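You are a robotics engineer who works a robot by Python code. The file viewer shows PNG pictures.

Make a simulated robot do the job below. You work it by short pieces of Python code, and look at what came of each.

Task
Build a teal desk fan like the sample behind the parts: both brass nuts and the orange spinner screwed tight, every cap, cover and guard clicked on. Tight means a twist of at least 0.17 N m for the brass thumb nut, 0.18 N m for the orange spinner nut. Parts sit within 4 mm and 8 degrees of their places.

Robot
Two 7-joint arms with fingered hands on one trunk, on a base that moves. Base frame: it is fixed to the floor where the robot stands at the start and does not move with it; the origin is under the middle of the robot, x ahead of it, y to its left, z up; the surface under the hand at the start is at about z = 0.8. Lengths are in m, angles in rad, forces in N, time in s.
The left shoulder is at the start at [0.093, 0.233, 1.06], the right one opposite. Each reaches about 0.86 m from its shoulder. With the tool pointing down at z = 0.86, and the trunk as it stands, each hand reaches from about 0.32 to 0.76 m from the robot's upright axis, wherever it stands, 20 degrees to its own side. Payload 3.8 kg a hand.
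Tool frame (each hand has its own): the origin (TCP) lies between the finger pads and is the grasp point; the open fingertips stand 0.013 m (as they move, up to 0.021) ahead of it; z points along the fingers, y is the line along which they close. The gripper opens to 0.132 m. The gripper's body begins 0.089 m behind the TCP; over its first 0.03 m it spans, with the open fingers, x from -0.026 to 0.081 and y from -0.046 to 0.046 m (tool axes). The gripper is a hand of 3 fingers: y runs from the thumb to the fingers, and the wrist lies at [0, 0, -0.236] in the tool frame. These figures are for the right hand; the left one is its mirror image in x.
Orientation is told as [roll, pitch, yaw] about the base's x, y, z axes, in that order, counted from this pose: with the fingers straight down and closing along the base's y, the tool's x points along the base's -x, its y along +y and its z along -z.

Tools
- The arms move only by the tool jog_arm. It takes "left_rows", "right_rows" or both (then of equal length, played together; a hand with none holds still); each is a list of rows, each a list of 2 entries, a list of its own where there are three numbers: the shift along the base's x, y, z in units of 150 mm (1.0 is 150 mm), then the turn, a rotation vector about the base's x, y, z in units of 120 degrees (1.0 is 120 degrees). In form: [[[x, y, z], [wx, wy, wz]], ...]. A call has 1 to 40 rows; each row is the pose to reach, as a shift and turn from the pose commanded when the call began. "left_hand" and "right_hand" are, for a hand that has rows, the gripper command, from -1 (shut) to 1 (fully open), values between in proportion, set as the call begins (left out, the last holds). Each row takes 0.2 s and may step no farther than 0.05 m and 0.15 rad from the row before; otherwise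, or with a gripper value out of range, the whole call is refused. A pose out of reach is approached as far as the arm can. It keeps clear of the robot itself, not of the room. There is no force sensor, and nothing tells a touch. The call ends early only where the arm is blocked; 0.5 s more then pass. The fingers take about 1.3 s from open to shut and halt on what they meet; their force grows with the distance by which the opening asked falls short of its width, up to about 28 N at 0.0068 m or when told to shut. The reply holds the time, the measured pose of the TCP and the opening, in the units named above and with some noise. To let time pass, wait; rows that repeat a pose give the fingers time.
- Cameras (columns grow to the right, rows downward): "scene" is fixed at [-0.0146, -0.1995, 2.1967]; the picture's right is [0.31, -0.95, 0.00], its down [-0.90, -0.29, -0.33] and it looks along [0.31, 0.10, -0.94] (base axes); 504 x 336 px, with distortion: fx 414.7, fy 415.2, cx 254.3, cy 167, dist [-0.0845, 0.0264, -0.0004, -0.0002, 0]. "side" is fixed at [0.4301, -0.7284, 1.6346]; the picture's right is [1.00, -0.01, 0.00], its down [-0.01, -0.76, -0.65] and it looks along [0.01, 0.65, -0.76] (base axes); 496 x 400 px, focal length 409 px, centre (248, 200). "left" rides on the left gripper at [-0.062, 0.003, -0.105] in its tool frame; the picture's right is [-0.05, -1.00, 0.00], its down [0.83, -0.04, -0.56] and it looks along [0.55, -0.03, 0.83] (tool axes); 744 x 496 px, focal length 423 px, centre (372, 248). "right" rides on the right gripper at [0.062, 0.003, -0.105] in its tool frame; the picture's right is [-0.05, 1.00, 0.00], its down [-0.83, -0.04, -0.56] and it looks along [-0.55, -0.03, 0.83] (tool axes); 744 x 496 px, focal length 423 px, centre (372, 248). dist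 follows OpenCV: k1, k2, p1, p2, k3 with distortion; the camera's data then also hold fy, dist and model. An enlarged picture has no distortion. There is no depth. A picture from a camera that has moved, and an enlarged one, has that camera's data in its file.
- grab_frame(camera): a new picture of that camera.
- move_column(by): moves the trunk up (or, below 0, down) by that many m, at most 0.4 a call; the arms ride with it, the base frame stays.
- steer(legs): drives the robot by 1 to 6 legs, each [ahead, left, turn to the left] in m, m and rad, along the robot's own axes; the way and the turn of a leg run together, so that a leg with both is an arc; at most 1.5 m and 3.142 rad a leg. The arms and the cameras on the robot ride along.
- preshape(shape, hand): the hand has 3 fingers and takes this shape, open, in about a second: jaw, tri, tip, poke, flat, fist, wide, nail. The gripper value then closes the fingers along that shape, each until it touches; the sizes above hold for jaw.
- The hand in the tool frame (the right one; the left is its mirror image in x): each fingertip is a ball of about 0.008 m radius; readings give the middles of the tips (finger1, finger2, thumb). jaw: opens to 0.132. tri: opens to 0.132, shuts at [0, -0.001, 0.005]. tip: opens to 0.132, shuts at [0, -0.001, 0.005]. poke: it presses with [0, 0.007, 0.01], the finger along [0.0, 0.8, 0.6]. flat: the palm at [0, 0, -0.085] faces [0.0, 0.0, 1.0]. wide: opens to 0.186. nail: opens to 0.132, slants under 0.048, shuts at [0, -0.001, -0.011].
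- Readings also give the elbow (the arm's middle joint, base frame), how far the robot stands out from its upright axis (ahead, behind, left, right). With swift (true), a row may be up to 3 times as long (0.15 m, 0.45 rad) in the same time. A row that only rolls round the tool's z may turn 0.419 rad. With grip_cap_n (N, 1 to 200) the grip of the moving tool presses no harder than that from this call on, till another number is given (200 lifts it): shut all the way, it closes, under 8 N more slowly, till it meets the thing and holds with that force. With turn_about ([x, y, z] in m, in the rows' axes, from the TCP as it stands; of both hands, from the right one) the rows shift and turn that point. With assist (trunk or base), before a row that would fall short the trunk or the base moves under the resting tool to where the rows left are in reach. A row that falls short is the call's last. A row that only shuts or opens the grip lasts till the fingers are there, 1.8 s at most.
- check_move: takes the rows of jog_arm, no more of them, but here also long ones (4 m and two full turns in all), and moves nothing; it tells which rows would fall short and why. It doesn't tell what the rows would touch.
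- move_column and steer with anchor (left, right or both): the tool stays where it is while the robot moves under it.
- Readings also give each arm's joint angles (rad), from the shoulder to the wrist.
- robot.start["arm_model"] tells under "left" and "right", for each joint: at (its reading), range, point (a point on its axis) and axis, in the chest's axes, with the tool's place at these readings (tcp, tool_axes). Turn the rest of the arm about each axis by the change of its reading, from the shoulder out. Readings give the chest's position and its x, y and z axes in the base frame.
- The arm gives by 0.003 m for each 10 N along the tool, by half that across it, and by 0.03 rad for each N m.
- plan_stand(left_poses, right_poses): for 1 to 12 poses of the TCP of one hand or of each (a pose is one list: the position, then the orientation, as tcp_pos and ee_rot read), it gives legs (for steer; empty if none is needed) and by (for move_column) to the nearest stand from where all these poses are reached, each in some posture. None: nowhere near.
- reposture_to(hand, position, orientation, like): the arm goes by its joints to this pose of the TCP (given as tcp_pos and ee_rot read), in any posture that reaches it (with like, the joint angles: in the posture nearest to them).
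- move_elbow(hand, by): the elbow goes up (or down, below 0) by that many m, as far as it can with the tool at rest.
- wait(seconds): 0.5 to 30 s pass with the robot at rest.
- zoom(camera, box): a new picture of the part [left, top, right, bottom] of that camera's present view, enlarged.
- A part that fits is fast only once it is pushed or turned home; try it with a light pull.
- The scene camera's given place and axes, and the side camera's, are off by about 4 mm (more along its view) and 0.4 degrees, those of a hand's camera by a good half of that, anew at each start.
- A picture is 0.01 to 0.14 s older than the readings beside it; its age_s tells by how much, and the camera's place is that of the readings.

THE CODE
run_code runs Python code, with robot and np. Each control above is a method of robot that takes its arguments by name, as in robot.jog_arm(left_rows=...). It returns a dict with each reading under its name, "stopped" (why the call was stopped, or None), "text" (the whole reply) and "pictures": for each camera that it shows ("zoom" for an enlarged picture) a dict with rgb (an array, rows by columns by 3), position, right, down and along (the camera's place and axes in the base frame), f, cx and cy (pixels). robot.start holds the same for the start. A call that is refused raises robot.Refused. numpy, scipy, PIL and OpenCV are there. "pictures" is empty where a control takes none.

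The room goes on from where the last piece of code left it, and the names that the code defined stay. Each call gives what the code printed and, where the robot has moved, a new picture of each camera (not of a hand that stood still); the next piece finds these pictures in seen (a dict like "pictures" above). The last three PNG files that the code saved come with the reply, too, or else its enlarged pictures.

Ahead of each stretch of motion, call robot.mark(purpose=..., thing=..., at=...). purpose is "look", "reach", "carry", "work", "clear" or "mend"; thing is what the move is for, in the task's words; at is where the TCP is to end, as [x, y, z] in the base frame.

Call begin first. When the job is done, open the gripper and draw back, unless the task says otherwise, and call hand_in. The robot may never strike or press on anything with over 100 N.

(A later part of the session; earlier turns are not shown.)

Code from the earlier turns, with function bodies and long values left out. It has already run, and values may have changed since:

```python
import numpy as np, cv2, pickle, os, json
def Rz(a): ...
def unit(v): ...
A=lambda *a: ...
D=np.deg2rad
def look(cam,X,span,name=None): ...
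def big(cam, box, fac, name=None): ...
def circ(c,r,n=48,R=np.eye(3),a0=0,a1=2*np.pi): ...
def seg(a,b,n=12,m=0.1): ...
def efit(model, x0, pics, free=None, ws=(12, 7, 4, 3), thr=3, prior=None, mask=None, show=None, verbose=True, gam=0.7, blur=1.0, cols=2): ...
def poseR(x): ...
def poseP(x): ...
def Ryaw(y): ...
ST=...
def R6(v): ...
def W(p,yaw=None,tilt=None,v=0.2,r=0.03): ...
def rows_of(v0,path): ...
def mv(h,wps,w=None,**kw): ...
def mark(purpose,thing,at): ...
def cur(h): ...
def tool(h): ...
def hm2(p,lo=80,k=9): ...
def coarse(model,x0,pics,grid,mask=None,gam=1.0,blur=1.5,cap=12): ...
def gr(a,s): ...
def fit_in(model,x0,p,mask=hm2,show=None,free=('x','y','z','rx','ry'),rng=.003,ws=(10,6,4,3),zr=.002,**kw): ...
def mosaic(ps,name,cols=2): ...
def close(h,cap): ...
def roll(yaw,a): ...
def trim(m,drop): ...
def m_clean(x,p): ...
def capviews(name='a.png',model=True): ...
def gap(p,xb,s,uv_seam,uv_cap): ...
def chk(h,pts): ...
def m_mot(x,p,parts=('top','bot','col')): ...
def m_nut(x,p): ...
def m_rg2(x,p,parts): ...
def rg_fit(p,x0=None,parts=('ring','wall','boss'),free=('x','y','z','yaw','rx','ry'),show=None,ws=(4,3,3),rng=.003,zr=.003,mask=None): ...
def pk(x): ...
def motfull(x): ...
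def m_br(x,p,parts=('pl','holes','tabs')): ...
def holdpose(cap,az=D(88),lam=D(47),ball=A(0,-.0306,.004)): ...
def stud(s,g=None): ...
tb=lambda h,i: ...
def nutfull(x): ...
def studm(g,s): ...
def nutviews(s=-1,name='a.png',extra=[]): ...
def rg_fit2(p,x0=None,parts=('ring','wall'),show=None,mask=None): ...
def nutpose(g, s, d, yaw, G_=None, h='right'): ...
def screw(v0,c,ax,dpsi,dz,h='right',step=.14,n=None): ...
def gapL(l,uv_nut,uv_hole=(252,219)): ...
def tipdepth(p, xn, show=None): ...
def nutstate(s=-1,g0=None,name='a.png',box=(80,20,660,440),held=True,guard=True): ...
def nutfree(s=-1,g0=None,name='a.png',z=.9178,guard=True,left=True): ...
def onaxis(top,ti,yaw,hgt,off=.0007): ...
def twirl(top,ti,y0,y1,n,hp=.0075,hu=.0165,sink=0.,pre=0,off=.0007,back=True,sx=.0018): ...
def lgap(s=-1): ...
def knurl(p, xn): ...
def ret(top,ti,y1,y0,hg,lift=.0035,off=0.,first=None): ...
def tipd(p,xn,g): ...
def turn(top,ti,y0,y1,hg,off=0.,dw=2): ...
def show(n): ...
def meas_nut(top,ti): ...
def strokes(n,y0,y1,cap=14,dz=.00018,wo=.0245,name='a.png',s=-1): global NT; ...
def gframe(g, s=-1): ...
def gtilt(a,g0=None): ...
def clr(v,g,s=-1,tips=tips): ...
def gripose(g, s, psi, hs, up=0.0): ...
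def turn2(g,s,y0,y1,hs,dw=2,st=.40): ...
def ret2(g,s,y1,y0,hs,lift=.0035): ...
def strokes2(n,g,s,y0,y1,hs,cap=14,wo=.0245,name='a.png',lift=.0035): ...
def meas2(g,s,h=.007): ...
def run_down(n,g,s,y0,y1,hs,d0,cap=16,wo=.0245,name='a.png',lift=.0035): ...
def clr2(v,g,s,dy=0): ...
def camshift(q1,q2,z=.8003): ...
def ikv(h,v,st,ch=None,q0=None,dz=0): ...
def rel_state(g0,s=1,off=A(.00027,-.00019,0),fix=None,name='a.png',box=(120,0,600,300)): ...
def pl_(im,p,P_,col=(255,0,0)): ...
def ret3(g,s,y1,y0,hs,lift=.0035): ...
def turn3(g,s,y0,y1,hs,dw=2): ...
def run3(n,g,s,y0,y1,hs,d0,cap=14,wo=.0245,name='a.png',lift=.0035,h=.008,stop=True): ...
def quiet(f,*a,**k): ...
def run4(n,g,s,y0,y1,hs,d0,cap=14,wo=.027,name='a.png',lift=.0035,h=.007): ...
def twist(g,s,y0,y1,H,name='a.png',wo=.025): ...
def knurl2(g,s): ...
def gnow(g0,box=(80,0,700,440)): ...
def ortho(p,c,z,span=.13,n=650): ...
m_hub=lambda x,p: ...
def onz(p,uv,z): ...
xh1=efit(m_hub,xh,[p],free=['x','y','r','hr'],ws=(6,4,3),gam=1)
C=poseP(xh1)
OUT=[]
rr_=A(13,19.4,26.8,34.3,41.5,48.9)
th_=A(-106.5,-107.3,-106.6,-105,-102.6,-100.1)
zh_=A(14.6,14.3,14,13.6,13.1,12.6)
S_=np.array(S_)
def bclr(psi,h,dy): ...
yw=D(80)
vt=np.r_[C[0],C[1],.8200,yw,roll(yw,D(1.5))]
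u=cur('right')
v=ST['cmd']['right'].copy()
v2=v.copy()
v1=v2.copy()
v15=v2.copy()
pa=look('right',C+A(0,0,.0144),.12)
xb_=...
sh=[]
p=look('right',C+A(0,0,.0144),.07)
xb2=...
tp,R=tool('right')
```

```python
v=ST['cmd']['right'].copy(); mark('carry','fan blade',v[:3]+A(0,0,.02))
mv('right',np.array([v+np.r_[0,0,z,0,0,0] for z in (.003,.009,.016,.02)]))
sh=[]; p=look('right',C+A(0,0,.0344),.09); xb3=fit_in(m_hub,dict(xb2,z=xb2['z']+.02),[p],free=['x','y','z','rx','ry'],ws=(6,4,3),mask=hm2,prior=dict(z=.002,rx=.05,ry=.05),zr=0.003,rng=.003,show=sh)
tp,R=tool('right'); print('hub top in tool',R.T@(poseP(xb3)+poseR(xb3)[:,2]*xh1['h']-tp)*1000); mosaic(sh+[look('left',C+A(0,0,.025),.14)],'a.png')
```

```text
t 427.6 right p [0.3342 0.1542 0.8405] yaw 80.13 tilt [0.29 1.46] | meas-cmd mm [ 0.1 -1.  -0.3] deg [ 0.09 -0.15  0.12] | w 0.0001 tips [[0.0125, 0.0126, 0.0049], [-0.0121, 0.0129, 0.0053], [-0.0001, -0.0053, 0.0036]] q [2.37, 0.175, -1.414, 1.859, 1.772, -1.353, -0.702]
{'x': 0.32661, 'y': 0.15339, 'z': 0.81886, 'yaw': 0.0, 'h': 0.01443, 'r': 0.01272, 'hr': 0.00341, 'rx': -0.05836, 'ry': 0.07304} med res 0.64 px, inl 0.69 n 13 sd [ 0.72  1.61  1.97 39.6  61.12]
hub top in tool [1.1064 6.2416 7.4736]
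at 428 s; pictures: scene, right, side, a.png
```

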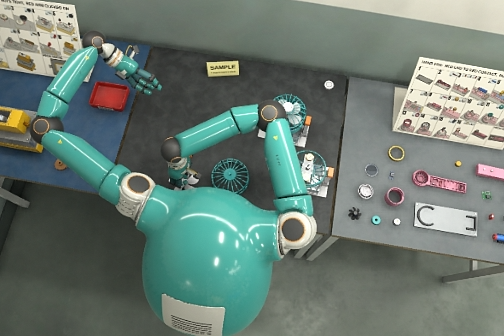

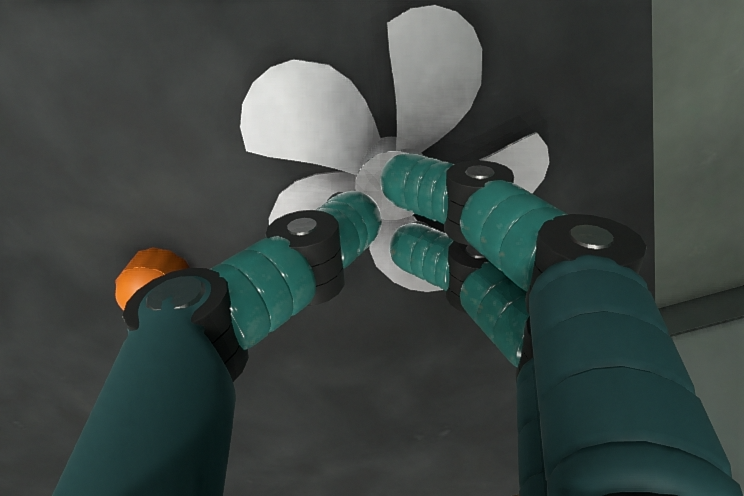

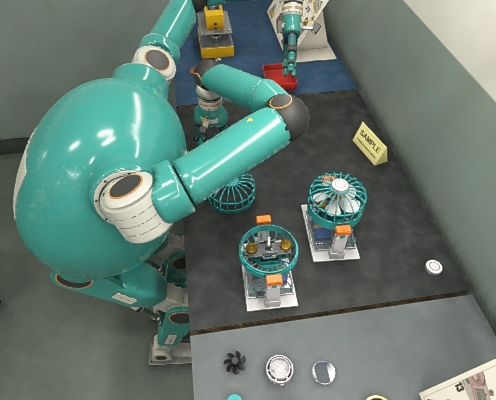

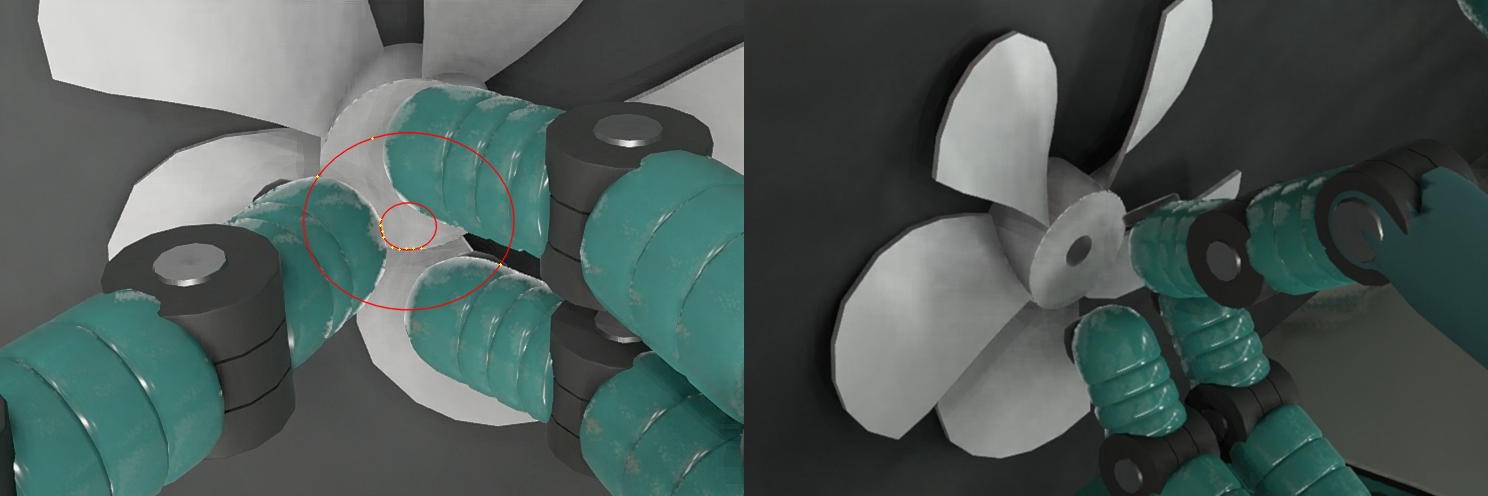

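```python
from scipy.spatial import ConvexHull
PB=np.array(OUT)*1000; hi=np.array([[r*np.cos(D(a)),r*np.sin(D(a)),z] for r,a,z in zip(rr_,th_,zh_)]); PB=np.vstack([PB,hi]); PBs=np.vstack([PB,PB-A(0,0,1.5)])
hull=ConvexHull(PBs)
def hsurf(P_,n=14):
    h=ConvexHull(P_); o=[]
    for s in h.simplices:
        a,b,c=P_[s]; m=int(max(np.linalg.norm(a-b),np.linalg.norm(a-c),np.linalg.norm(b-c))/.7)+2
        o+=[a+(b-a)*i/m+(c-a)*j/m for i in range(m+1) for j in range(m+1-i)]
    return np.array(o)
H1=hsurf(PBs); SH=np.vstack([H1@Rz(D(72*k)).T for k in range(5)])
def hmin(S,x,y,rad):
    d2=(S[:,0]-x)**2+(S[:,1]-y)**2; m=d2<rad**2
    return (S[m,2]+np.sqrt(rad**2-d2[m])).max() if m.any() else -99
def touch_h(S,psi,tips,off=0):
    R=Ryaw(psi); out=[]
    for t in tips:
        sg=np.sign(t[1]); c=np.array(t,float)-A(0,off,0); hs=[]
        for q,rad in [(A(0,0,0),8)]+[(A(e*3.5,sg*5.5,7.8),1.2) for e in (-1,0,1)]+[(A(0,sg*6.5,-5),8.5)]:
            w=R@(c+q); hs.append(hmin(S,w[0],w[1],rad)+q[2])
        out.append((round(hs[0],1),round(max(hs[1:4]),1),round(hs[4],1)))
    return out
tp_=[(12,20.2,0),(-12,20.2,0),(0,-21.8,0)]
for nm,S in (('skin',S_),('hull',SH)):
    for y in (68,72,76,80,84): print(nm,y,np.array(touch_h(S,D(y),tp_,.9)).tolist())
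```

```text
skin 68 [[21.4, 22.3, 17.4], [18.5, 12.9, 6.7], [20.3, -91.2, 14.7]]
skin 72 [[20.4, 23.0, 17.0], [11.2, 13.9, 7.7], [18.6, 11.3, 11.2]]
skin 76 [[18.7, -91.2, 16.1], [12.2, 14.9, 8.6], [11.2, 12.3, 5.9]]
skin 80 [[11.1, -91.2, 14.3], [13.1, 15.9, 9.6], [12.1, 13.2, 6.8]]
skin 84 [[12.1, 11.4, 5.2], [14.1, 16.8, 10.6], [13.1, 14.2, 7.8]]
hull 68 [[22.1, 23.0, 17.5], [20.5, 14.5, 8.3], [21.5, 22.9, 16.4]]
hull 72 [[21.5, 23.0, 17.4], [18.7, 15.8, 9.4], [20.5, 11.6, 15.0]]
hull 76 [[20.5, 23.1, 17.1], [14.5, 16.8, 10.4], [18.8, 13.3, 12.0]]
hull 80 [[18.9, -91.2, 16.3], [15.7, 17.7, 11.3], [14.5, 14.7, 8.3]]
hull 84 [[14.4, 11.8, 14.7], [16.6, 18.5, 12.1], [15.7, 15.8, 9.4]]
at 428 s; pictures: none, as the robot has not moved
```

```python
from scipy.optimize import linprog
SHo=SH[np.hypot(SH[:,0],SH[:,1])>12.5]
def closure(S,psi,dx,h,rad=7.3):
    R=Ryaw(psi); T=S@R; T=T+A(dx,0,0); T[:,2]+=h     # tool axes, origin at the balls' height; z down -> T[:,2]=h-z
    out=[]
    for x,sg in ((12,1),(-12,1),(0,-1)):
        d2=(T[:,0]-x)**2+T[:,2]**2; m=d2<rad**2
        if not m.any(): return None
        y=sg*T[m,1]+np.sqrt(rad**2-d2[m]); i=np.argmax(y); c=A(x,sg*y[i],0); q=T[m][i]; out.append((c,q,unit(q-c)))
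    return out
def mu_need(ct,dx,h,w=.02):
    for mu in np.arange(.1,1.21,.05):
        G=[];own=[]
        for k,(c,q,n) in enumerate(ct):
            t1=unit(np.cross(n,A(0,0,1))); t2=np.cross(n,t1)
            for a in np.arange(8)*np.pi/4: f=n+mu*(np.cos(a)*t1+np.sin(a)*t2); G.append(np.r_[f,np.cross(q,f)/50]); own.append(k)
        G=np.array(G).T; own=np.array(own); com=A(dx,0,h-7); W_=A(0,0,w)
        Aeq=np.vstack([G,G[1]*(own==2)]); beq=np.r_[-W_,-np.cross(com,W_)/50,1]
        Aub=np.vstack([G[1]*(own==0),G[1]*(own==1)]); r=linprog(np.zeros(24),A_ub=Aub,b_ub=[-.3,-.3],A_eq=Aeq,b_eq=beq)
        if r.status==0: return mu
    return 1.3
res={}
for dx in range(-24,25,4):
    row=[]
    for y in range(44,116,4):
        ct=closure(SHo,D(y),dx,8.8); m=mu_need(ct,dx,8.8) if ct else 1.3
        if ct and min(abs(c[1]) for c,q,n in ct)<35: m=1.3
        res[dx,y]=m; row.append('%4.2f'%m if m<1.25 else '  - ')
    print('%4d'%dx,' '.join(row))
print('    ',' '.join('%4d'%y for y in range(44,116,4)))
```

```text
-24   -    -    -  1.20 1.10   -    -    -    -    -  1.10 1.10   -    -    -    -    -    - 
 -20   -    -  1.20 0.95 0.65 0.60   -    -    -    -    -  1.20 1.20   -    -    -    -    - 
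 -16   -    -    -    -  0.85 0.65 0.55 0.85   -    -    -    -    -    -    -    -    -    - 
 -12   -    -    -    -    -  0.85 0.65 0.50 0.65   -    -    -    -    -    -    -    -    - 
  -8   -    -    -    -    -    -  0.90 0.65 0.90   -    -    -    -    -    -    -    -  0.75
  -4 0.75 0.55   -    -    -    -    -  1.15   -    -    -    -    -    -    -  1.20 1.00 0.90
   0 0.90 0.75 0.55   -    -    -    -    -    -    -    -    -    -    -    -    -    -  1.00
   4 1.05 0.85 0.75 0.60   -    -    -    -    -    -    -    -    -  1.00   -    -  1.20   - 
   8   -  1.05 0.85 0.80 1.20   -    -    -    -    -    -    -  0.90 0.65 0.50   -  1.20 1.20
  12 1.15   -  1.15   -    -    -    -    -    -    -    -  1.05 0.65 0.45 0.40 0.45   -  1.05
  16   -    -    -    -    -    -    -    -    -    -    -    -    -  0.70 0.45 0.35 0.65 0.70
  20   -    -    -    -    -    -    -    -  1.05   -    -    -    -    -  0.75 0.70 0.55 1.20
  24   -    -    -    -    -    -    -  0.95 0.75   -    -    -    -    -    -  0.85   -    - 
       44   48   52   56   60   64   68   72   76   80   84   88   92   96  100  104  108  112
at 428 s; pictures: none, as the robot has not moved
```

```python
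for h in (8.5,9.5):
  print('h',h)
  for dx in range(10,20,2):
    row=[]
    for y in range(94,110,2):
        ct=closure(SHo,D(y),dx,h); m=mu_need(ct,dx,h) if ct else 1.3
        if ct and min(abs(c[1]) for c,q,n in ct)<35: m=1.3
        row.append('%4.2f'%m if m<1.25 else '  - ')
    print('%4d'%dx,' '.join(row))
  print('    ',' '.join('%4d'%y for y in range(94,110,2)))
for dx,y in ((13,100),(14,102),(15,103)):
    print(dx,y); [print('   ',c.round(1),q.round(1),n.round(2)) for c,q,n in closure(SHo,D(y),dx,8.8)]
OUTL=np.array(OUT)
def m_blade(x,p,parts=('hub','van')):
    R=poseR(x); c=poseP(x); o=[]
    if 'hub' in parts: o+=[circ(c+R[:,2]*.01443,.01272,48,R),circ(c+R[:,2]*.01443,.00341,24,R)]
    for k in range(5):
        V=c+OUTL@(R@Rz(D(72*k))).T; H_=c+hi/1000@(R@Rz(D(72*k))).T
        o+=[seg(V[i],V[i+1],5,.15) for i in range(1,9)]+[seg(H_[i],H_[i+1],4,.15) for i in (2,3,4)]
    return o
sh=[]; p=big('right',[150,0,620,340],2.5)
x0=coarse(lambda x,p:m_blade(x,p,('van',)),dict(x=.328,y=.155,z=.8003,yaw=0),[p],dict(x=gr(.008,.0005),y=gr(.006,.0005),yaw=gr(.16,.02)),hm2)
xB=efit(lambda x,p:m_blade(x,p,('van',)),x0,[p],free=['x','y','z','yaw'],ws=(8,5,3),mask=hm2,show=sh,gam=1); mosaic(sh,'a.png')
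```

```text
h 8.5
  10 0.55 0.45 0.40 0.50 0.55 0.90   -  1.00
  12 0.50 0.40 0.35 0.40 0.50 0.50 0.75   - 
  14 0.60 0.50 0.40 0.35 0.35 0.45 0.50 0.60
  16 0.70 0.60 0.50 0.40 0.35 0.35 0.55 0.65
  18 1.15 0.80 0.65 0.55 0.45 0.60 0.70 0.55
       94   96   98  100  102  104  106  108
h 9.5
  10 0.75 0.65 0.60 0.50 0.50 0.55   -    - 
  12 0.70 0.60 0.50 0.50 0.40 0.35 0.40 0.70
  14 0.90 0.75 0.60 0.50 0.40 0.30 0.30 0.60
  16 1.15 0.90 0.75 0.60 0.50 0.45 0.60 0.60
  18   -    -  0.95 0.80 0.65 0.60 0.65 0.65
       94   96   98  100  102  104  106  108
13 100
    [12.  56.3  0. ] [ 8.9 49.8 -1.6] [-0.42 -0.88 -0.22]
    [-12.   55.6   0. ] [-8.9 49.2  1.9] [ 0.42 -0.87  0.26]
    [  0.  -59.6   0. ] [  1.2 -52.6   1.7] [0.17 0.96 0.23]
14 102
    [12.  55.8  0. ] [ 9.1 49.3 -1.9] [-0.4  -0.88 -0.26]
    [-12.   55.2   0. ] [-8.7 48.8  1.6] [ 0.45 -0.87  0.22]
    [  0.  -59.4   0. ] [  1.5 -52.3   0.8] [0.21 0.97 0.11]
15 103
    [12.  55.7  0. ] [ 9.3 49.2 -1.9] [-0.38 -0.89 -0.26]
    [-12.   54.7   0. ] [-8.6 48.4  1.6] [ 0.47 -0.86  0.22]
    [  0.  -59.2   0. ] [  1.6 -52.1   0.2] [0.22 0.98 0.02]
{'x': 0.32609, 'y': 0.15569, 'z': 0.8009, 'yaw': 0.00425} med res 0.35 px, inl 0.95 n 150 sd [0.02 0.02 0.08 0.66]
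at 428 s; pictures: a.png
```

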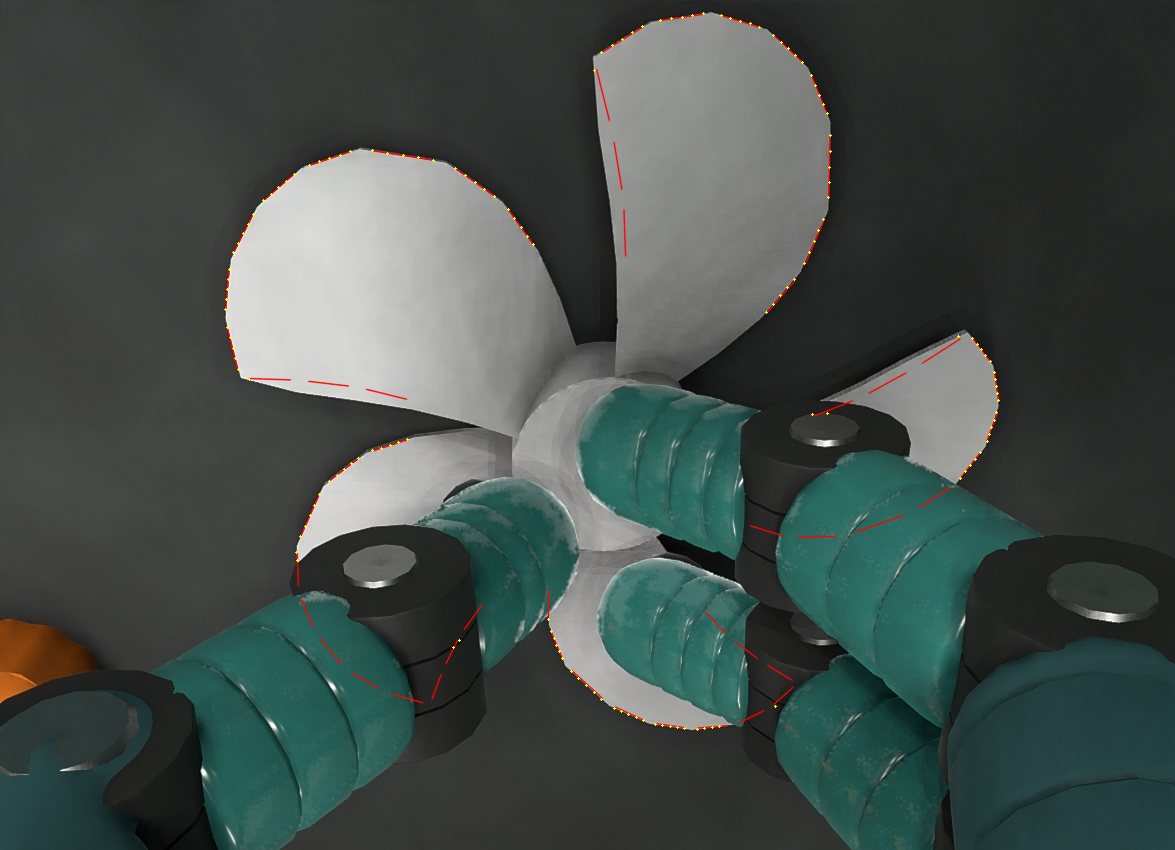

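```python
yw=D(103.5)+xB['yaw']; vt=np.r_[xB['x'],xB['y'],.8141,yw,roll(yw,D(.6))]; R=R6(vt); vt[:3]-=R[:,0]*.014+R[:,1]*.0015; vt[2]=.8141
u=cur('right'); v=ST['cmd']['right'].copy(); print(u-v)
vh=vt.copy(); vh[2]=.8395; vm=vt.copy(); vm[2]=.823
P_=np.array([v+(vh-v)*f for f in (.1,.35,.65,.9,1)]+[vh+(vm-vh)*f for f in (.3,.75,1)])
print(robot.check_move(right_rows=rows_of(v,np.vstack([P_,vt])))['text'][:200])
mark('mend','fan blade',vt[:3])
mv('right',P_,.113,grip_cap_n=200)
sh=[]; p=big('right',[100,0,680,400],2)
xB=efit(m_blade,dict(xB,z=.8003),[p],free=['x','y','z','yaw'],ws=(8,5,3),mask=hm2,show=sh,gam=1); mosaic(sh,'a.png')
tp,R=tool('right'); print('hub in tool',R.T@(poseP(xB)-tp)*1000,'yaw rel',np.degrees(cur('right')[3]-xB['yaw']))
```

```text
[0. 0. 0. 0. 0. 0.]
every row is in reach
right fingertips at the last pose, as now bent (base frame): [[0.316, 0.155, 0.809], [0.309, 0.178, 0.808], [0.329, 0.171, 0.81]]
t 429.6 right p [0.3244 0.1696 0.8224] yaw 103.84 tilt [-0.18  0.64] | meas-cmd mm [ 0.6 -0.  -1.6] deg [ 0.27 -0.09  0.16] | w 0.1125 tips [[0.0126, 0.0652, 0.0052], [-0.012, 0.0641, 0.0047], [0.0004, -0.065, 0.004]] q [2.368, 0.099, -1.426, 1.803, 1.738, -1.36, -1.1]
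{'x': 0.32551, 'y': 0.15578, 'z': 0.80093, 'yaw': 0.00164} med res 0.42 px, inl 0.98 n 244 sd [0.02 0.03 0.05 0.77]
hub in tool [13.7054  2.025  21.5051] yaw rel 103.74824417154633
at 430 s; pictures: scene, right, side, a.png
```

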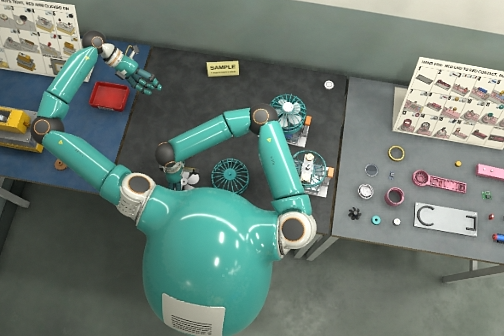

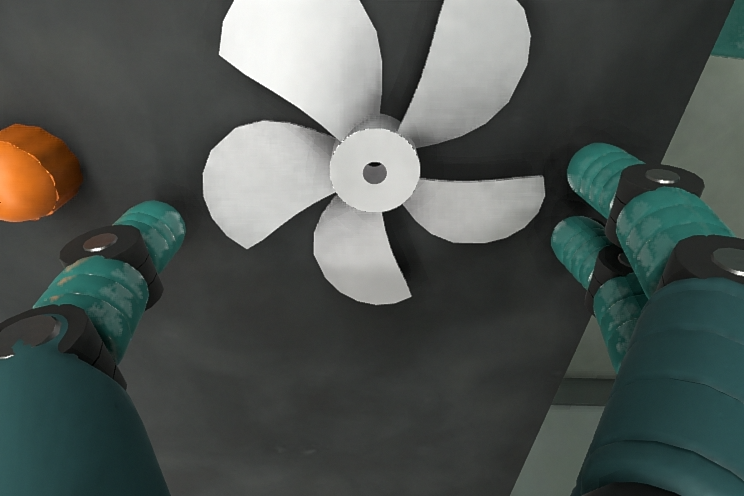

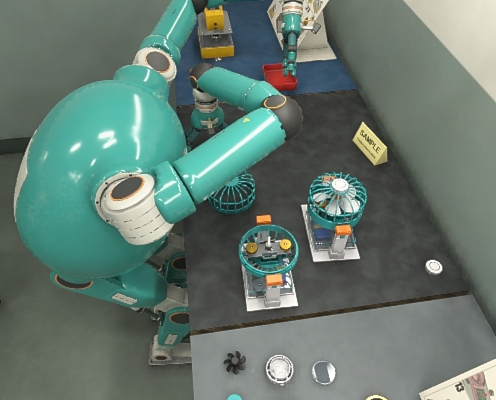

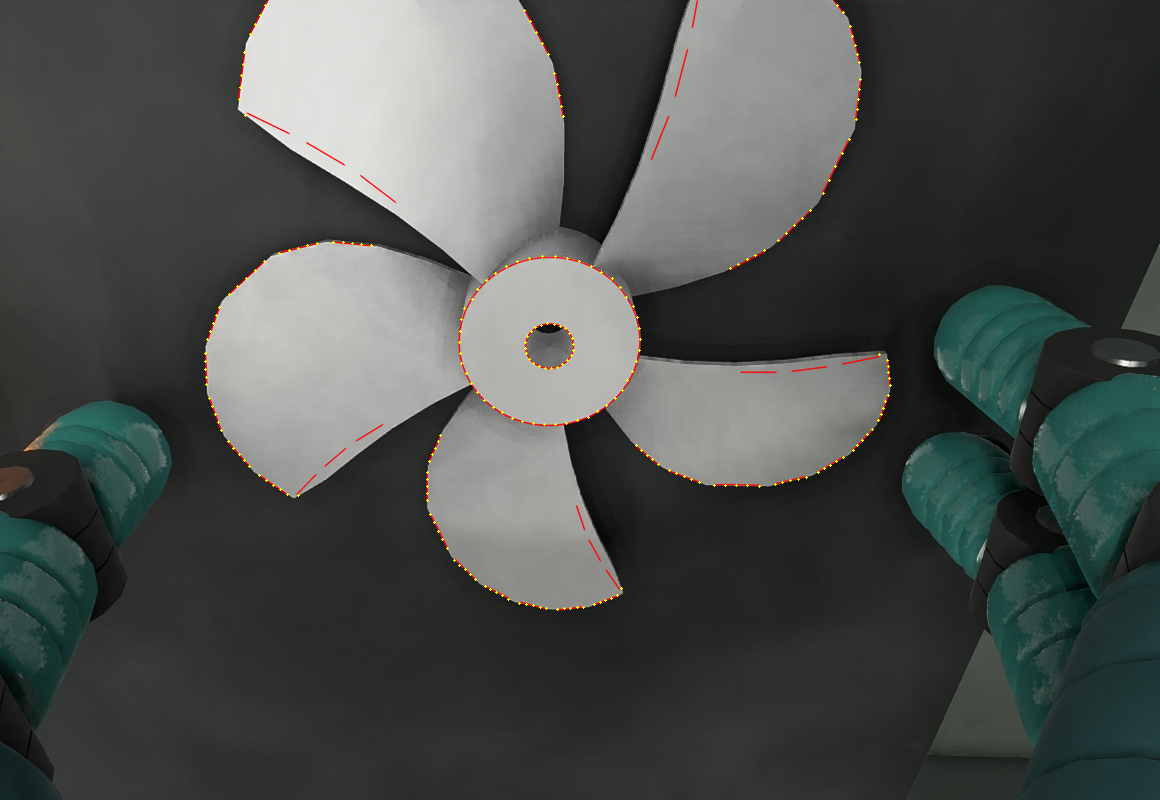

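```python
v=ST['cmd']['right'].copy(); R=R6(v); v2=v.copy(); v2[:3]+=R[:,1]*.0004; v2[2]-=.0075
mv('right',np.array([v+(v2-v)*f for f in (.45,.9,1)]))
mv('right',np.tile(ST['cmd']['right'],(3,1)),.086,grip_cap_n=9)
def blade_in(x0,name='a.png',more=[]):
    sh=[]; p=big('right',[100,0,680,400],2)
    x=coarse(m_blade,dict(x0),[p],dict(x=gr(.005,.0005),y=gr(.005,.0005),yaw=gr(.12,.02)),hm2)
    x=efit(m_blade,dict(dict(rx=0,ry=0),**x),[p],free=['x','y','z','yaw','rx','ry'],ws=(8,5,3),mask=hm2,show=sh,gam=1); mosaic(sh+more,name)
    tp,R=tool('right'); print('hub in tool',(R.T@(poseP(x)-tp)*1000).round(1),'yaw rel %.1f'%np.degrees(cur('right')[3]-x['yaw']),'tilt',np.degrees([x['rx'],x['ry']]).round(1)); return x,p
xB,pB=blade_in(xB)
```

```text
t 430.7 right p [0.3242 0.1697 0.8151] yaw 103.88 tilt [-0.18  0.66] | meas-cmd mm [0.9 0.6 0.8] deg [0.18 0.   0.07] | w 0.1125 tips [[0.0126, 0.0652, 0.0052], [-0.012, 0.0641, 0.0047], [0.0004, -0.065, 0.004]] q [2.36, 0.093, -1.438, 1.801, 1.724, -1.351, -1.096]
t 432.0 right p [0.3242 0.1697 0.8151] yaw 103.88 tilt [-0.18  0.66] | meas-cmd mm [1.1 0.6 1.5] deg [ 0.14  0.09 -0.01] | w 0.0956 tips [[0.012, 0.0553, 0.0048], [-0.0126, 0.0532, 0.0049], [0.0001, -0.0581, 0.0056]] q [2.361, 0.094, -1.435, 1.803, 1.726, -1.353, -1.096]
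{'rx': -0.01867, 'ry': 0.00165, 'x': 0.32707, 'y': 0.15522, 'z': 0.79952, 'yaw': 0.00089} med res 0.36 px, inl 0.98 n 223 sd [0.02 0.03 0.05 0.77 1.33 1.4 ]
hub in tool [14.7  0.5 15.6] yaw rel 103.8 tilt [-1.1  0.1]
at 432 s; pictures: scene, right, side, a.png
```

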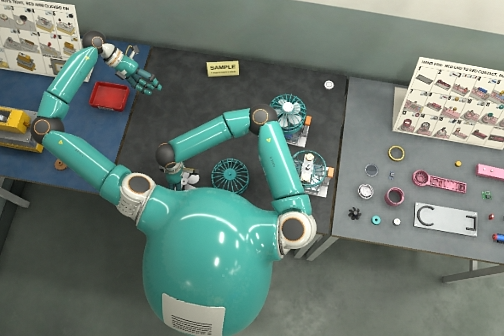

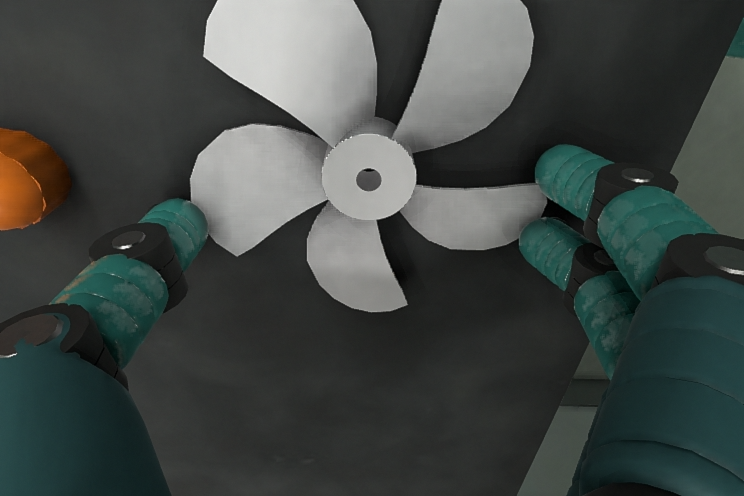

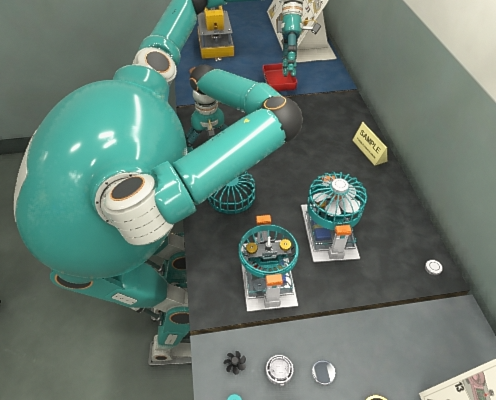

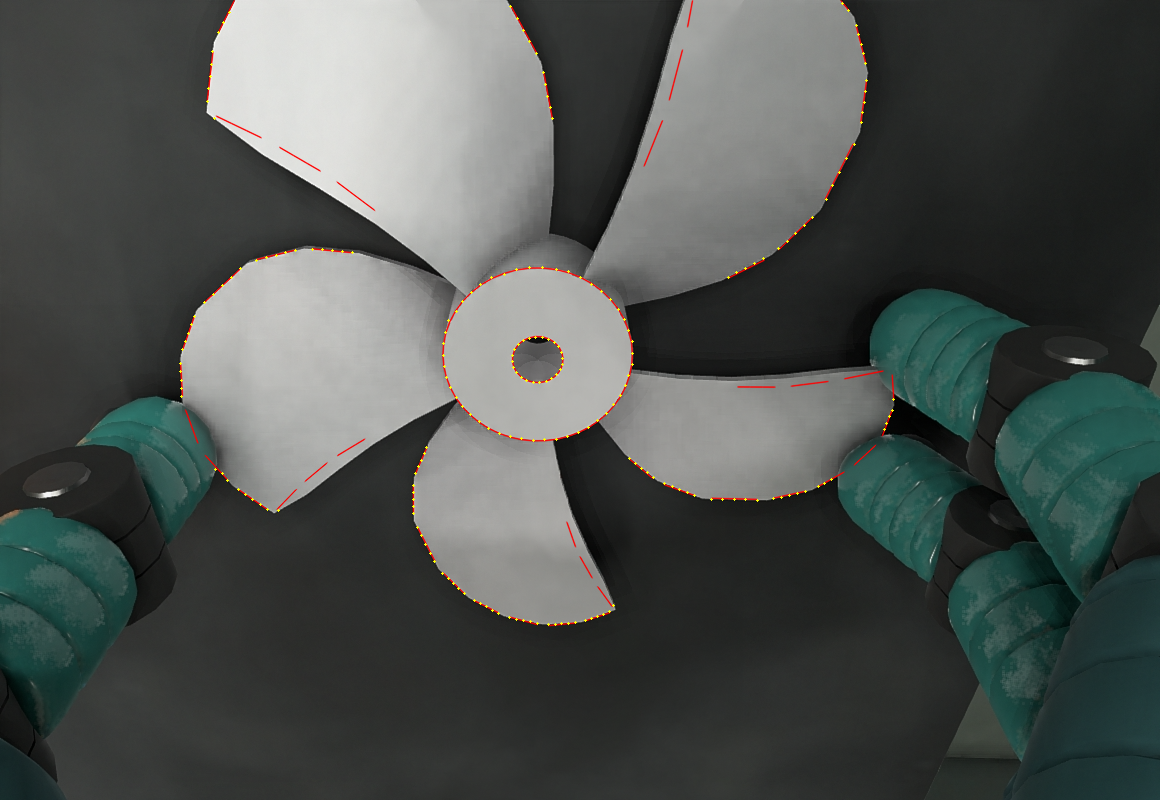

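```python
v=ST['cmd']['right'].copy(); mark('carry','fan blade',v[:3]+A(0,0,.02))
mv('right',np.array([v+np.r_[0,0,z,0,0,0] for z in (.003,.009,.016,.02)]))
xB,pB=blade_in(dict(xB,z=xB['z']+.0195),more=[look('left',poseP(xB)+A(0,0,.025),.16)])
```

```text
t 433.3 right p [0.3241 0.1701 0.8351] yaw 103.92 tilt [-0.18  0.67] | meas-cmd mm [-0.4  1.7  0. ] deg [ 0.13 -0.02  0.04] | w 0.0837 tips [[0.012, 0.0497, 0.0063], [-0.0117, 0.0513, 0.0043], [-0.0001, -0.0528, 0.0047]] q [2.382, 0.105, -1.396, 1.798, 1.758, -1.382, -1.103]
{'rx': -0.03555, 'ry': -0.02416, 'x': 0.3326, 'y': 0.1505, 'z': 0.81986, 'yaw': 0.09722} med res 0.95 px, inl 0.67 n 63 sd [0.1  0.21 0.52 2.28 6.63 6.9 ]
scaled a.png 0.945
hub in tool [21.1 -3.7 15.2] yaw rel 98.3 tilt [-2.  -1.4]
at 433 s; pictures: scene, right, side, a.png
```

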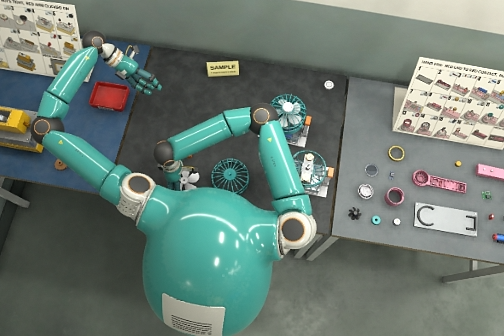

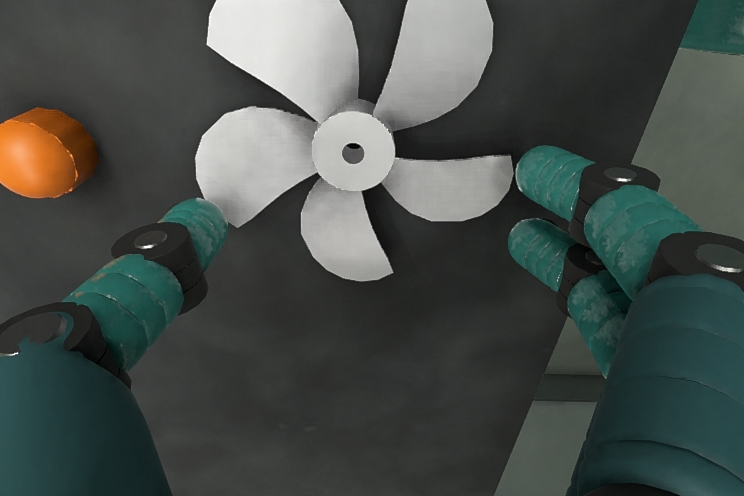

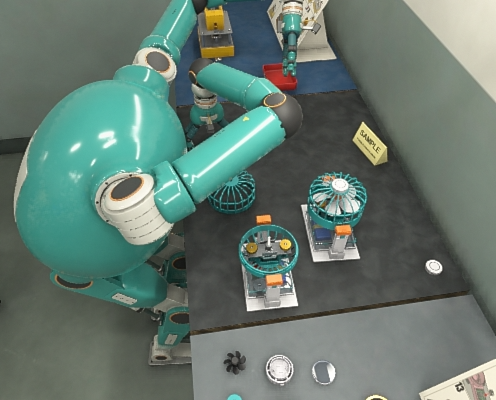

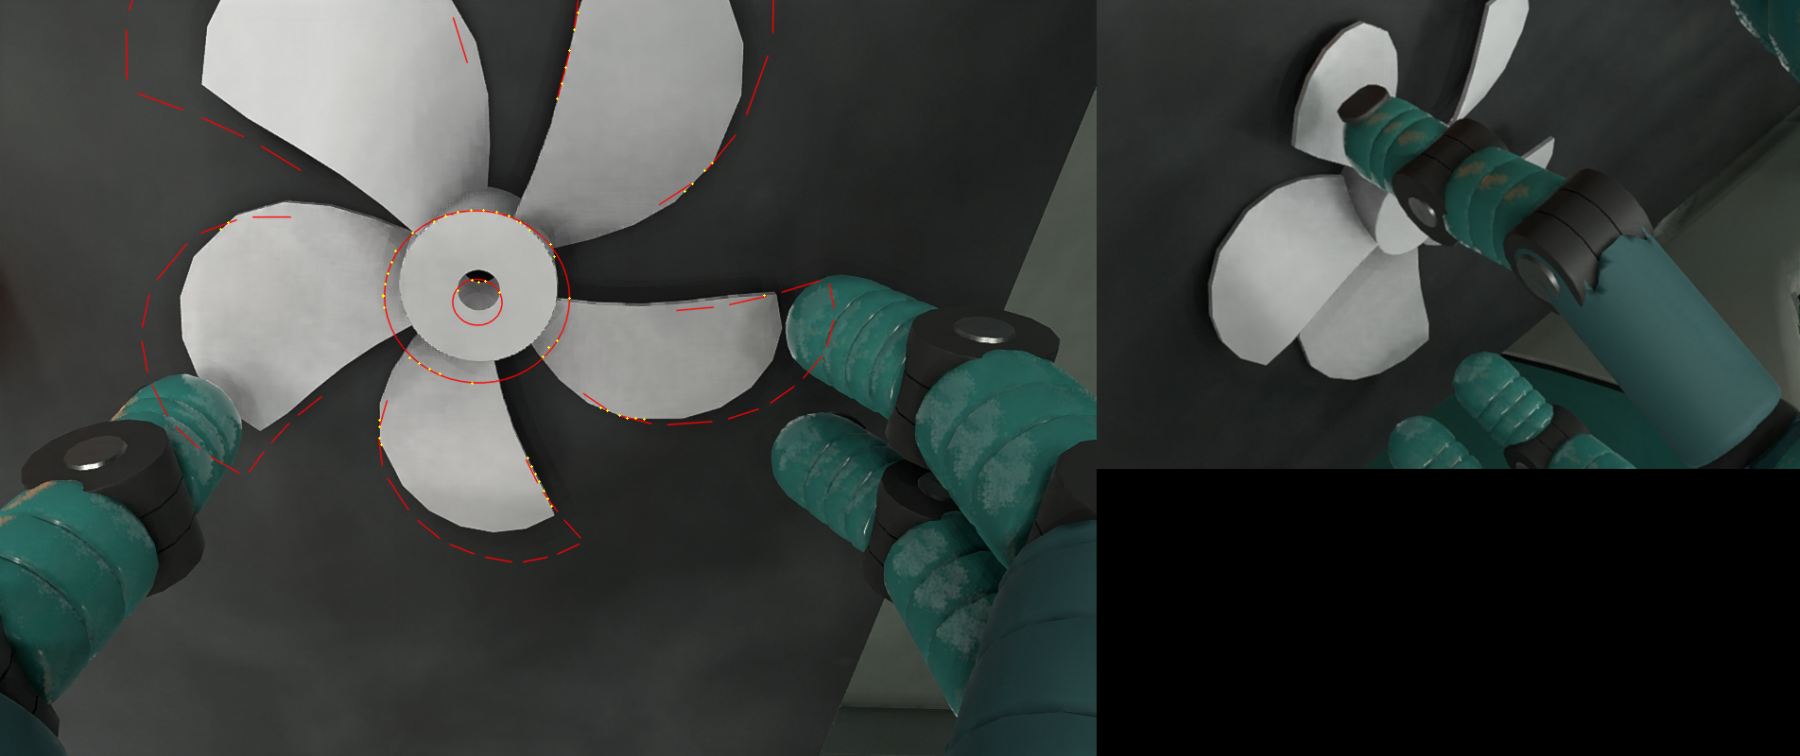

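```python
sh=[]; p=big('right',[100,0,680,400],2)
x=coarse(m_blade,dict(x=.33,y=.153,z=.8003,yaw=0),[p],dict(x=gr(.008,.0005),y=gr(.008,.0005),yaw=gr(.16,.02)),hm2)
xB=efit(m_blade,x,[p],free=['x','y','z','yaw'],ws=(8,5,3),mask=hm2,show=sh,gam=1)
def closure2(S,psi,dx,hs,rad=7.0):
    R=Ryaw(psi); T=S@R+A(dx,0,0); out=[]
    for (x,sg),h in zip(((12,1),(-12,1),(0,-1)),hs):
        d2=(T[:,0]-x)**2+(T[:,2]+h)**2; m=d2<rad**2
        if not m.any(): return None
        y=sg*T[m,1]+np.sqrt(rad**2-d2[m]); i=np.argmax(y); c=A(x,sg*y[i],-h); q=T[m][i]; out.append((c,q,unit(q-c)))
    return out
So=SHo[np.hypot(SHo[:,0],SHo[:,1])>38]
def need(dx,y,hs):
    ct=closure2(So,D(y),dx,hs); return mu_need(ct,dx,0) if ct else 1.3
print('failed grip needed',need(14.7,103.8,(10.7,10.7,10.7)),need(14.7,103.8,(10.7,10.7,12.5)))
for hs in ((8,8,8),(8.3,8.3,10)):
  print(hs)
  for dx in range(8,20,2):
    print('%4d'%dx,' '.join('%4.2f'%need(dx,y,hs) for y in range(94,112,2)))
  print('    ',' '.join('%4d'%y for y in range(94,112,2)))
mosaic(sh+[look('left',np.array(ST['r']['right_tcp_pos'])+R6(cur('right'))@A(0,-.055,0),.06),look('left',np.array(ST['r']['right_tcp_pos'])+R6(cur('right'))@A(0,.055,0),.07)],'a.png')
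```

```text
{'x': 0.33168, 'y': 0.15648, 'z': 0.8013, 'yaw': 0.01568} med res 0.36 px, inl 0.97 n 232 sd [0.02 0.03 0.06 0.76]
failed grip needed 0.6000000000000002 0.6000000000000002
(8, 8, 8)
   8 0.60 0.55 0.65 0.75 0.45 0.35 0.30 0.20 1.00
  10 0.45 0.45 0.55 0.65 0.75 0.45 0.20 0.15 0.15
  12 0.40 0.35 0.40 0.50 0.60 0.70 1.05 0.20 0.40
  14 0.55 0.45 0.35 0.40 0.50 0.60 0.70 0.95 0.40
  16 0.65 0.55 0.45 0.35 0.40 0.45 0.60 0.65 0.85
  18 1.05 0.75 0.60 0.45 0.35 0.65 0.60 0.60 0.65
       94   96   98  100  102  104  106  108  110
(8.3, 8.3, 10)
   8 1.20 1.00 0.90 0.75 0.60 0.50 0.35 0.30 1.15
  10 1.00 0.85 0.75 0.65 0.65 0.45 0.25 0.20 0.20
  12 0.80 0.70 0.60 0.60 0.55 0.60 0.90 0.20 0.40
  14 0.70 0.60 0.60 0.50 0.45 0.50 0.55 0.80 0.35
  16 0.75 0.60 0.50 0.40 0.35 0.40 0.65 0.60 0.70
  18 1.20 0.80 0.65 0.55 0.45 0.65 0.65 0.55 0.55
       94   96   98  100  102  104  106  108  110
scaled a.png 0.945
at 433 s; pictures: a.png
```

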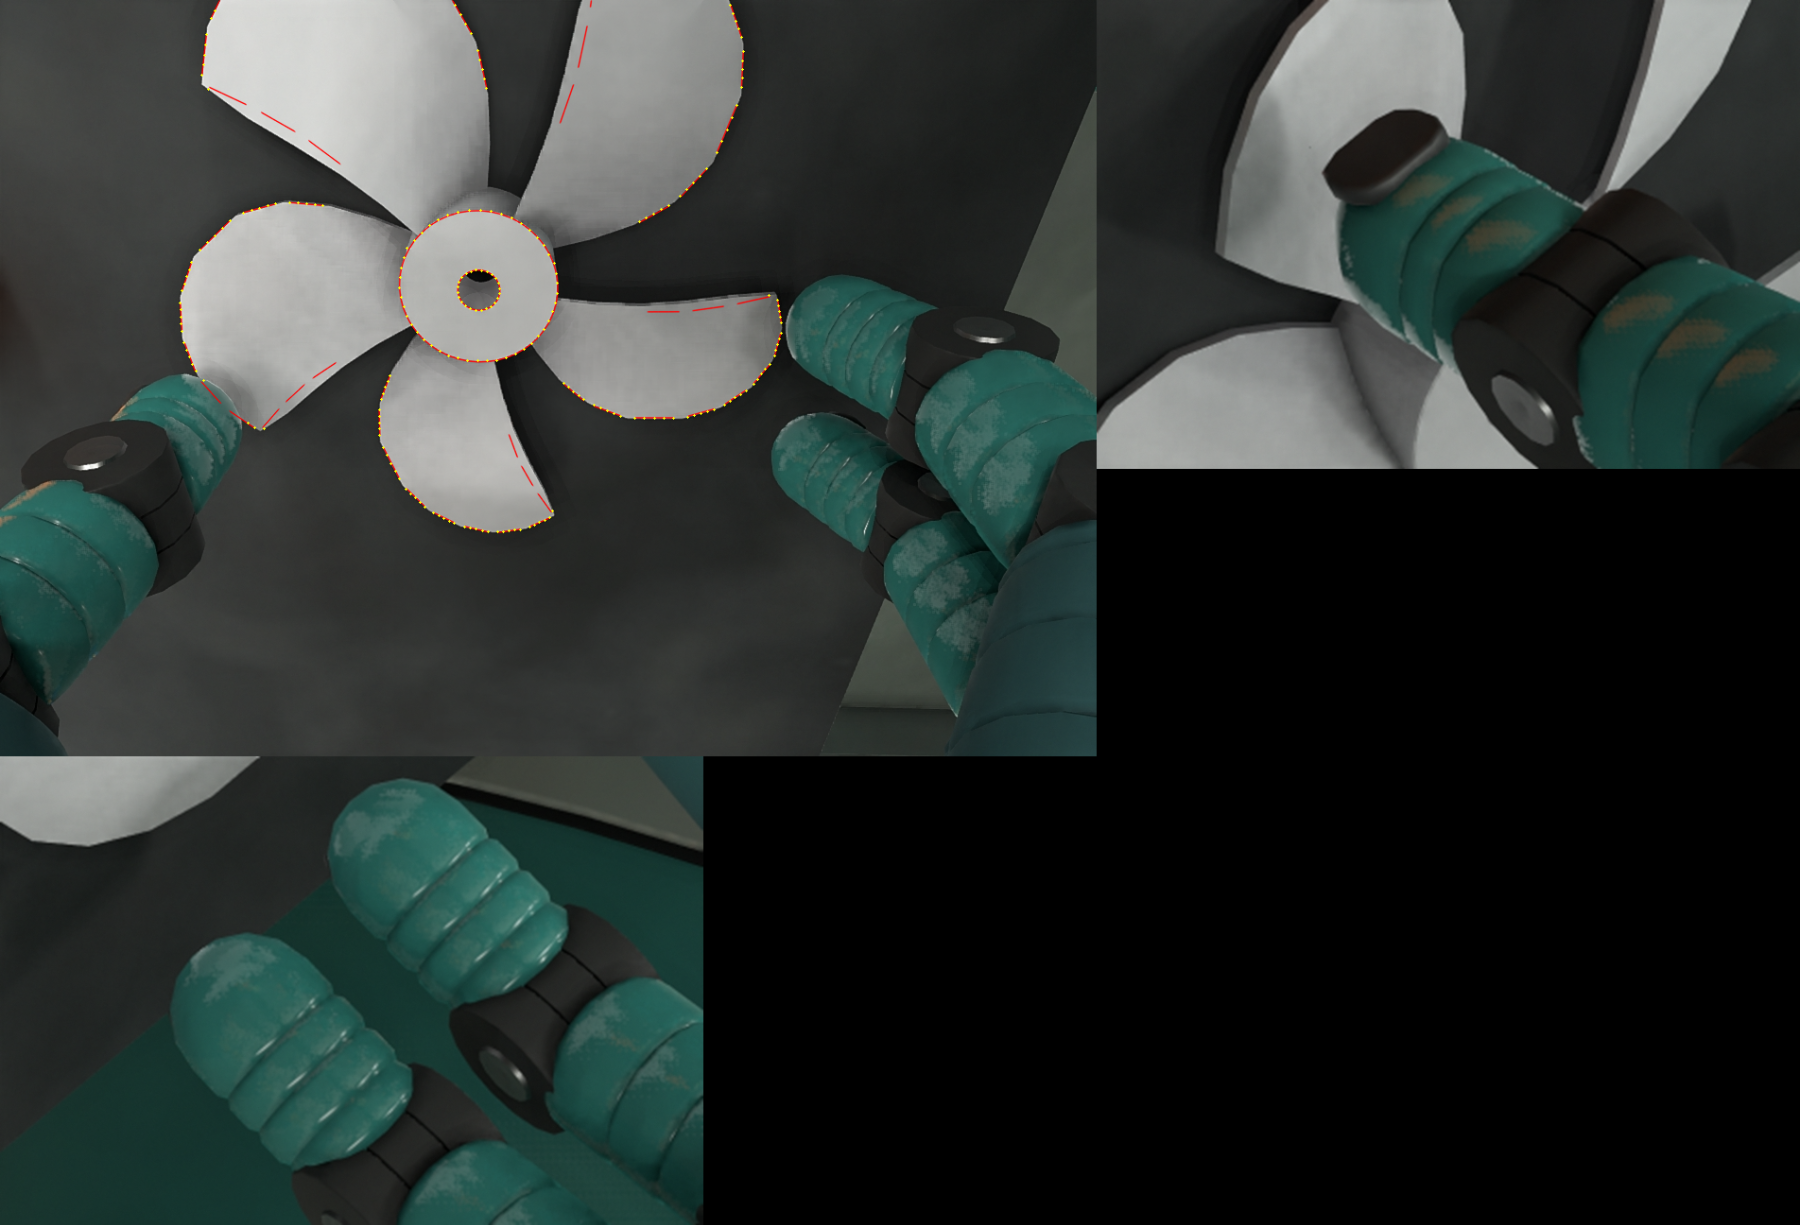

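```python
th_=A(-106.5,-105.2,-103.6,-102.3,-101.1,-100.1)
hi=np.array([[r*np.cos(D(a)),r*np.sin(D(a)),z] for r,a,z in zip(rr_,th_,zh_)])
PB=np.vstack([np.array(OUT)*1000,hi]); H1=hsurf(np.vstack([PB,PB-A(0,0,1.5)])); SH=np.vstack([H1@Rz(D(72*k)).T for k in range(5)]); So=SH[np.hypot(SH[:,0],SH[:,1])>25]
for hs in ((8.2,8.2,8.2),(9,9,10.5)):
  print(hs)
  for dx in range(2,15,1):
    print('%4d'%dx,' '.join('%4.2f'%need(dx,y,hs) for y in range(103,118,1)))
  print('    ',' '.join('%4d'%y for y in range(103,118,1)))
for dx,y in ((10,108),(9,107),(11,109),(8,108),(16,101)):
    print(dx,y); [print('   ',c.round(1),q.round(1),n.round(2)) for c,q,n in closure2(So,D(y),dx,(8.3,8.3,9.3))]
```

```text
(8.2, 8.2, 8.2)
   2 1.15 1.15 1.15 1.15 1.30 1.30 1.15 1.10 1.05 1.00 0.90 0.90 0.85 0.80 0.75
   3 1.20 1.15 1.15 1.15 1.10 1.20 1.20 1.15 1.10 1.05 1.00 0.95 0.90 0.85 0.80
   4 1.20 1.20 1.15 1.15 1.10 1.10 1.15 1.30 1.20 1.15 1.05 1.00 0.95 0.90 0.85
   5 1.20 1.20 1.20 1.15 1.15 1.15 1.10 1.10 1.30 1.20 1.10 1.05 1.00 0.95 0.90
   6 1.20 1.20 1.20 1.20 1.15 1.15 1.15 1.10 1.15 1.20 1.20 1.10 1.05 1.00 0.95
   7 0.90 1.15 1.20 1.20 1.15 1.15 1.15 1.10 1.10 1.10 1.15 1.20 1.15 1.10 1.00
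   8 0.95 0.90 1.00 1.15 1.20 1.15 1.15 1.15 1.10 1.10 1.10 1.10 1.30 1.15 1.10
   9 1.05 0.95 0.90 0.90 1.00 1.20 1.20 1.15 1.15 1.10 1.10 1.10 1.10 1.20 1.15
  10 0.80 1.05 0.95 0.90 0.85 0.90 1.15 1.15 1.15 1.10 1.10 1.10 1.10 1.10 1.15
  11 0.65 0.75 1.10 1.00 0.95 0.85 0.90 1.00 1.15 1.15 1.15 1.10 1.10 1.10 1.10
  12 0.60 0.65 0.70 0.95 1.15 0.95 0.90 0.90 0.95 1.10 1.15 1.10 1.10 1.10 1.10
  13 0.55 0.60 0.60 0.70 0.85 1.05 1.20 0.90 0.90 0.95 1.05 1.10 1.10 1.10 1.10
  14 0.50 0.55 0.55 0.60 0.70 0.85 0.95 1.10 1.20 0.95 0.95 0.95 1.05 1.10 1.30
      103  104  105  106  107  108  109  110  111  112  113  114  115  116  117
(9, 9, 10.5)
   2 1.20 1.20 1.20 1.20 1.30 1.30 1.30 1.30 1.30 1.30 1.30 1.30 1.20 1.15 1.10
   3 1.30 1.20 1.20 1.20 1.20 1.30 1.30 1.30 1.30 1.30 1.30 1.30 1.30 1.30 1.15
   4 1.30 1.30 1.20 1.20 1.20 1.20 1.30 1.30 1.30 1.30 1.30 1.30 1.30 1.30 1.30
   5 1.30 1.30 1.30 1.20 1.20 1.20 1.20 1.20 1.30 1.30 1.30 1.30 1.30 1.30 1.30
   6 1.15 1.30 1.20 1.20 1.20 1.20 1.20 1.20 1.20 1.30 1.30 1.30 1.30 1.30 1.30
   7 0.85 1.05 1.20 1.30 1.20 1.20 1.20 1.20 1.20 1.20 1.20 1.30 1.30 1.30 1.30
   8 0.95 0.90 0.95 1.10 1.20 1.20 1.20 1.20 1.20 1.20 1.20 1.20 1.30 1.30 1.30
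   9 0.95 0.95 0.95 0.90 0.95 1.10 1.20 1.20 1.20 1.20 1.20 1.20 1.20 1.30 1.30
  10 0.60 0.80 0.95 0.90 0.90 0.90 1.00 1.20 1.20 1.20 1.20 1.20 1.20 1.20 1.20
  11 0.55 0.50 0.70 0.85 0.90 0.85 0.95 0.90 1.05 1.20 1.20 1.20 1.15 1.20 1.20
  12 0.45 0.45 0.45 0.60 0.75 0.85 0.85 0.90 0.95 1.00 1.10 1.20 1.20 1.15 1.20
  13 0.45 0.40 0.45 0.45 0.60 0.70 0.80 0.90 0.90 0.95 1.00 1.00 1.15 1.20 1.15
  14 0.40 0.40 0.40 0.45 0.50 0.65 0.65 0.75 0.80 0.85 0.95 0.95 1.00 1.10 1.30
      103  104  105  106  107  108  109  110  111  112  113  114  115  116  117
10 108
    [12.  34.5 -8.3] [16.  32.6 -2.9] [ 0.57 -0.28  0.78]
    [-12.   56.2  -8.3] [-11.2  49.2  -8.2] [ 0.11 -0.99  0.01]
    [  0.  -60.   -9.3] [  0.9 -53.1  -8.7] [0.12 0.99 0.08]
9 107
    [12.  35.2 -8.3] [15.4 33.1 -2.6] [ 0.49 -0.3   0.82]
    [-12.   56.5  -8.3] [-11.4  49.6  -8.2] [ 0.09 -1.    0.01]
    [  0.  -60.   -9.3] [  0.5 -53.1  -8.2] [0.07 0.98 0.16]
11 109
    [12.  33.5 -8.3] [16.5 31.9 -3.1] [ 0.64 -0.23  0.74]
    [-12.   55.8  -8.3] [-11.1  48.8  -8.2] [ 0.13 -0.99  0.01]
    [  0.  -59.9  -9.3] [  1.2 -53.   -9.3] [0.17 0.99 0.  ]
8 108
    [12.  37.2 -8.3] [14.7 34.9 -2.3] [ 0.39 -0.33  0.86]
    [-12.   56.4  -8.3] [-11.3  49.4  -8.4] [ 0.1  -0.99 -0.01]
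    [  0.  -60.2  -9.3] [  0.4 -53.3  -8.2] [0.06 0.99 0.16]
16 101
    [12.  56.7 -8.3] [ 9.2 50.5 -9.9] [-0.41 -0.89 -0.22]
    [-12.   53.3  -8.3] [-7.2 48.5 -6.8] [ 0.69 -0.69  0.22]
    [  0.  -58.6  -9.3] [  1.4 -51.8  -8.4] [0.2  0.97 0.13]
at 433 s; pictures: none, as the robot has not moved
```

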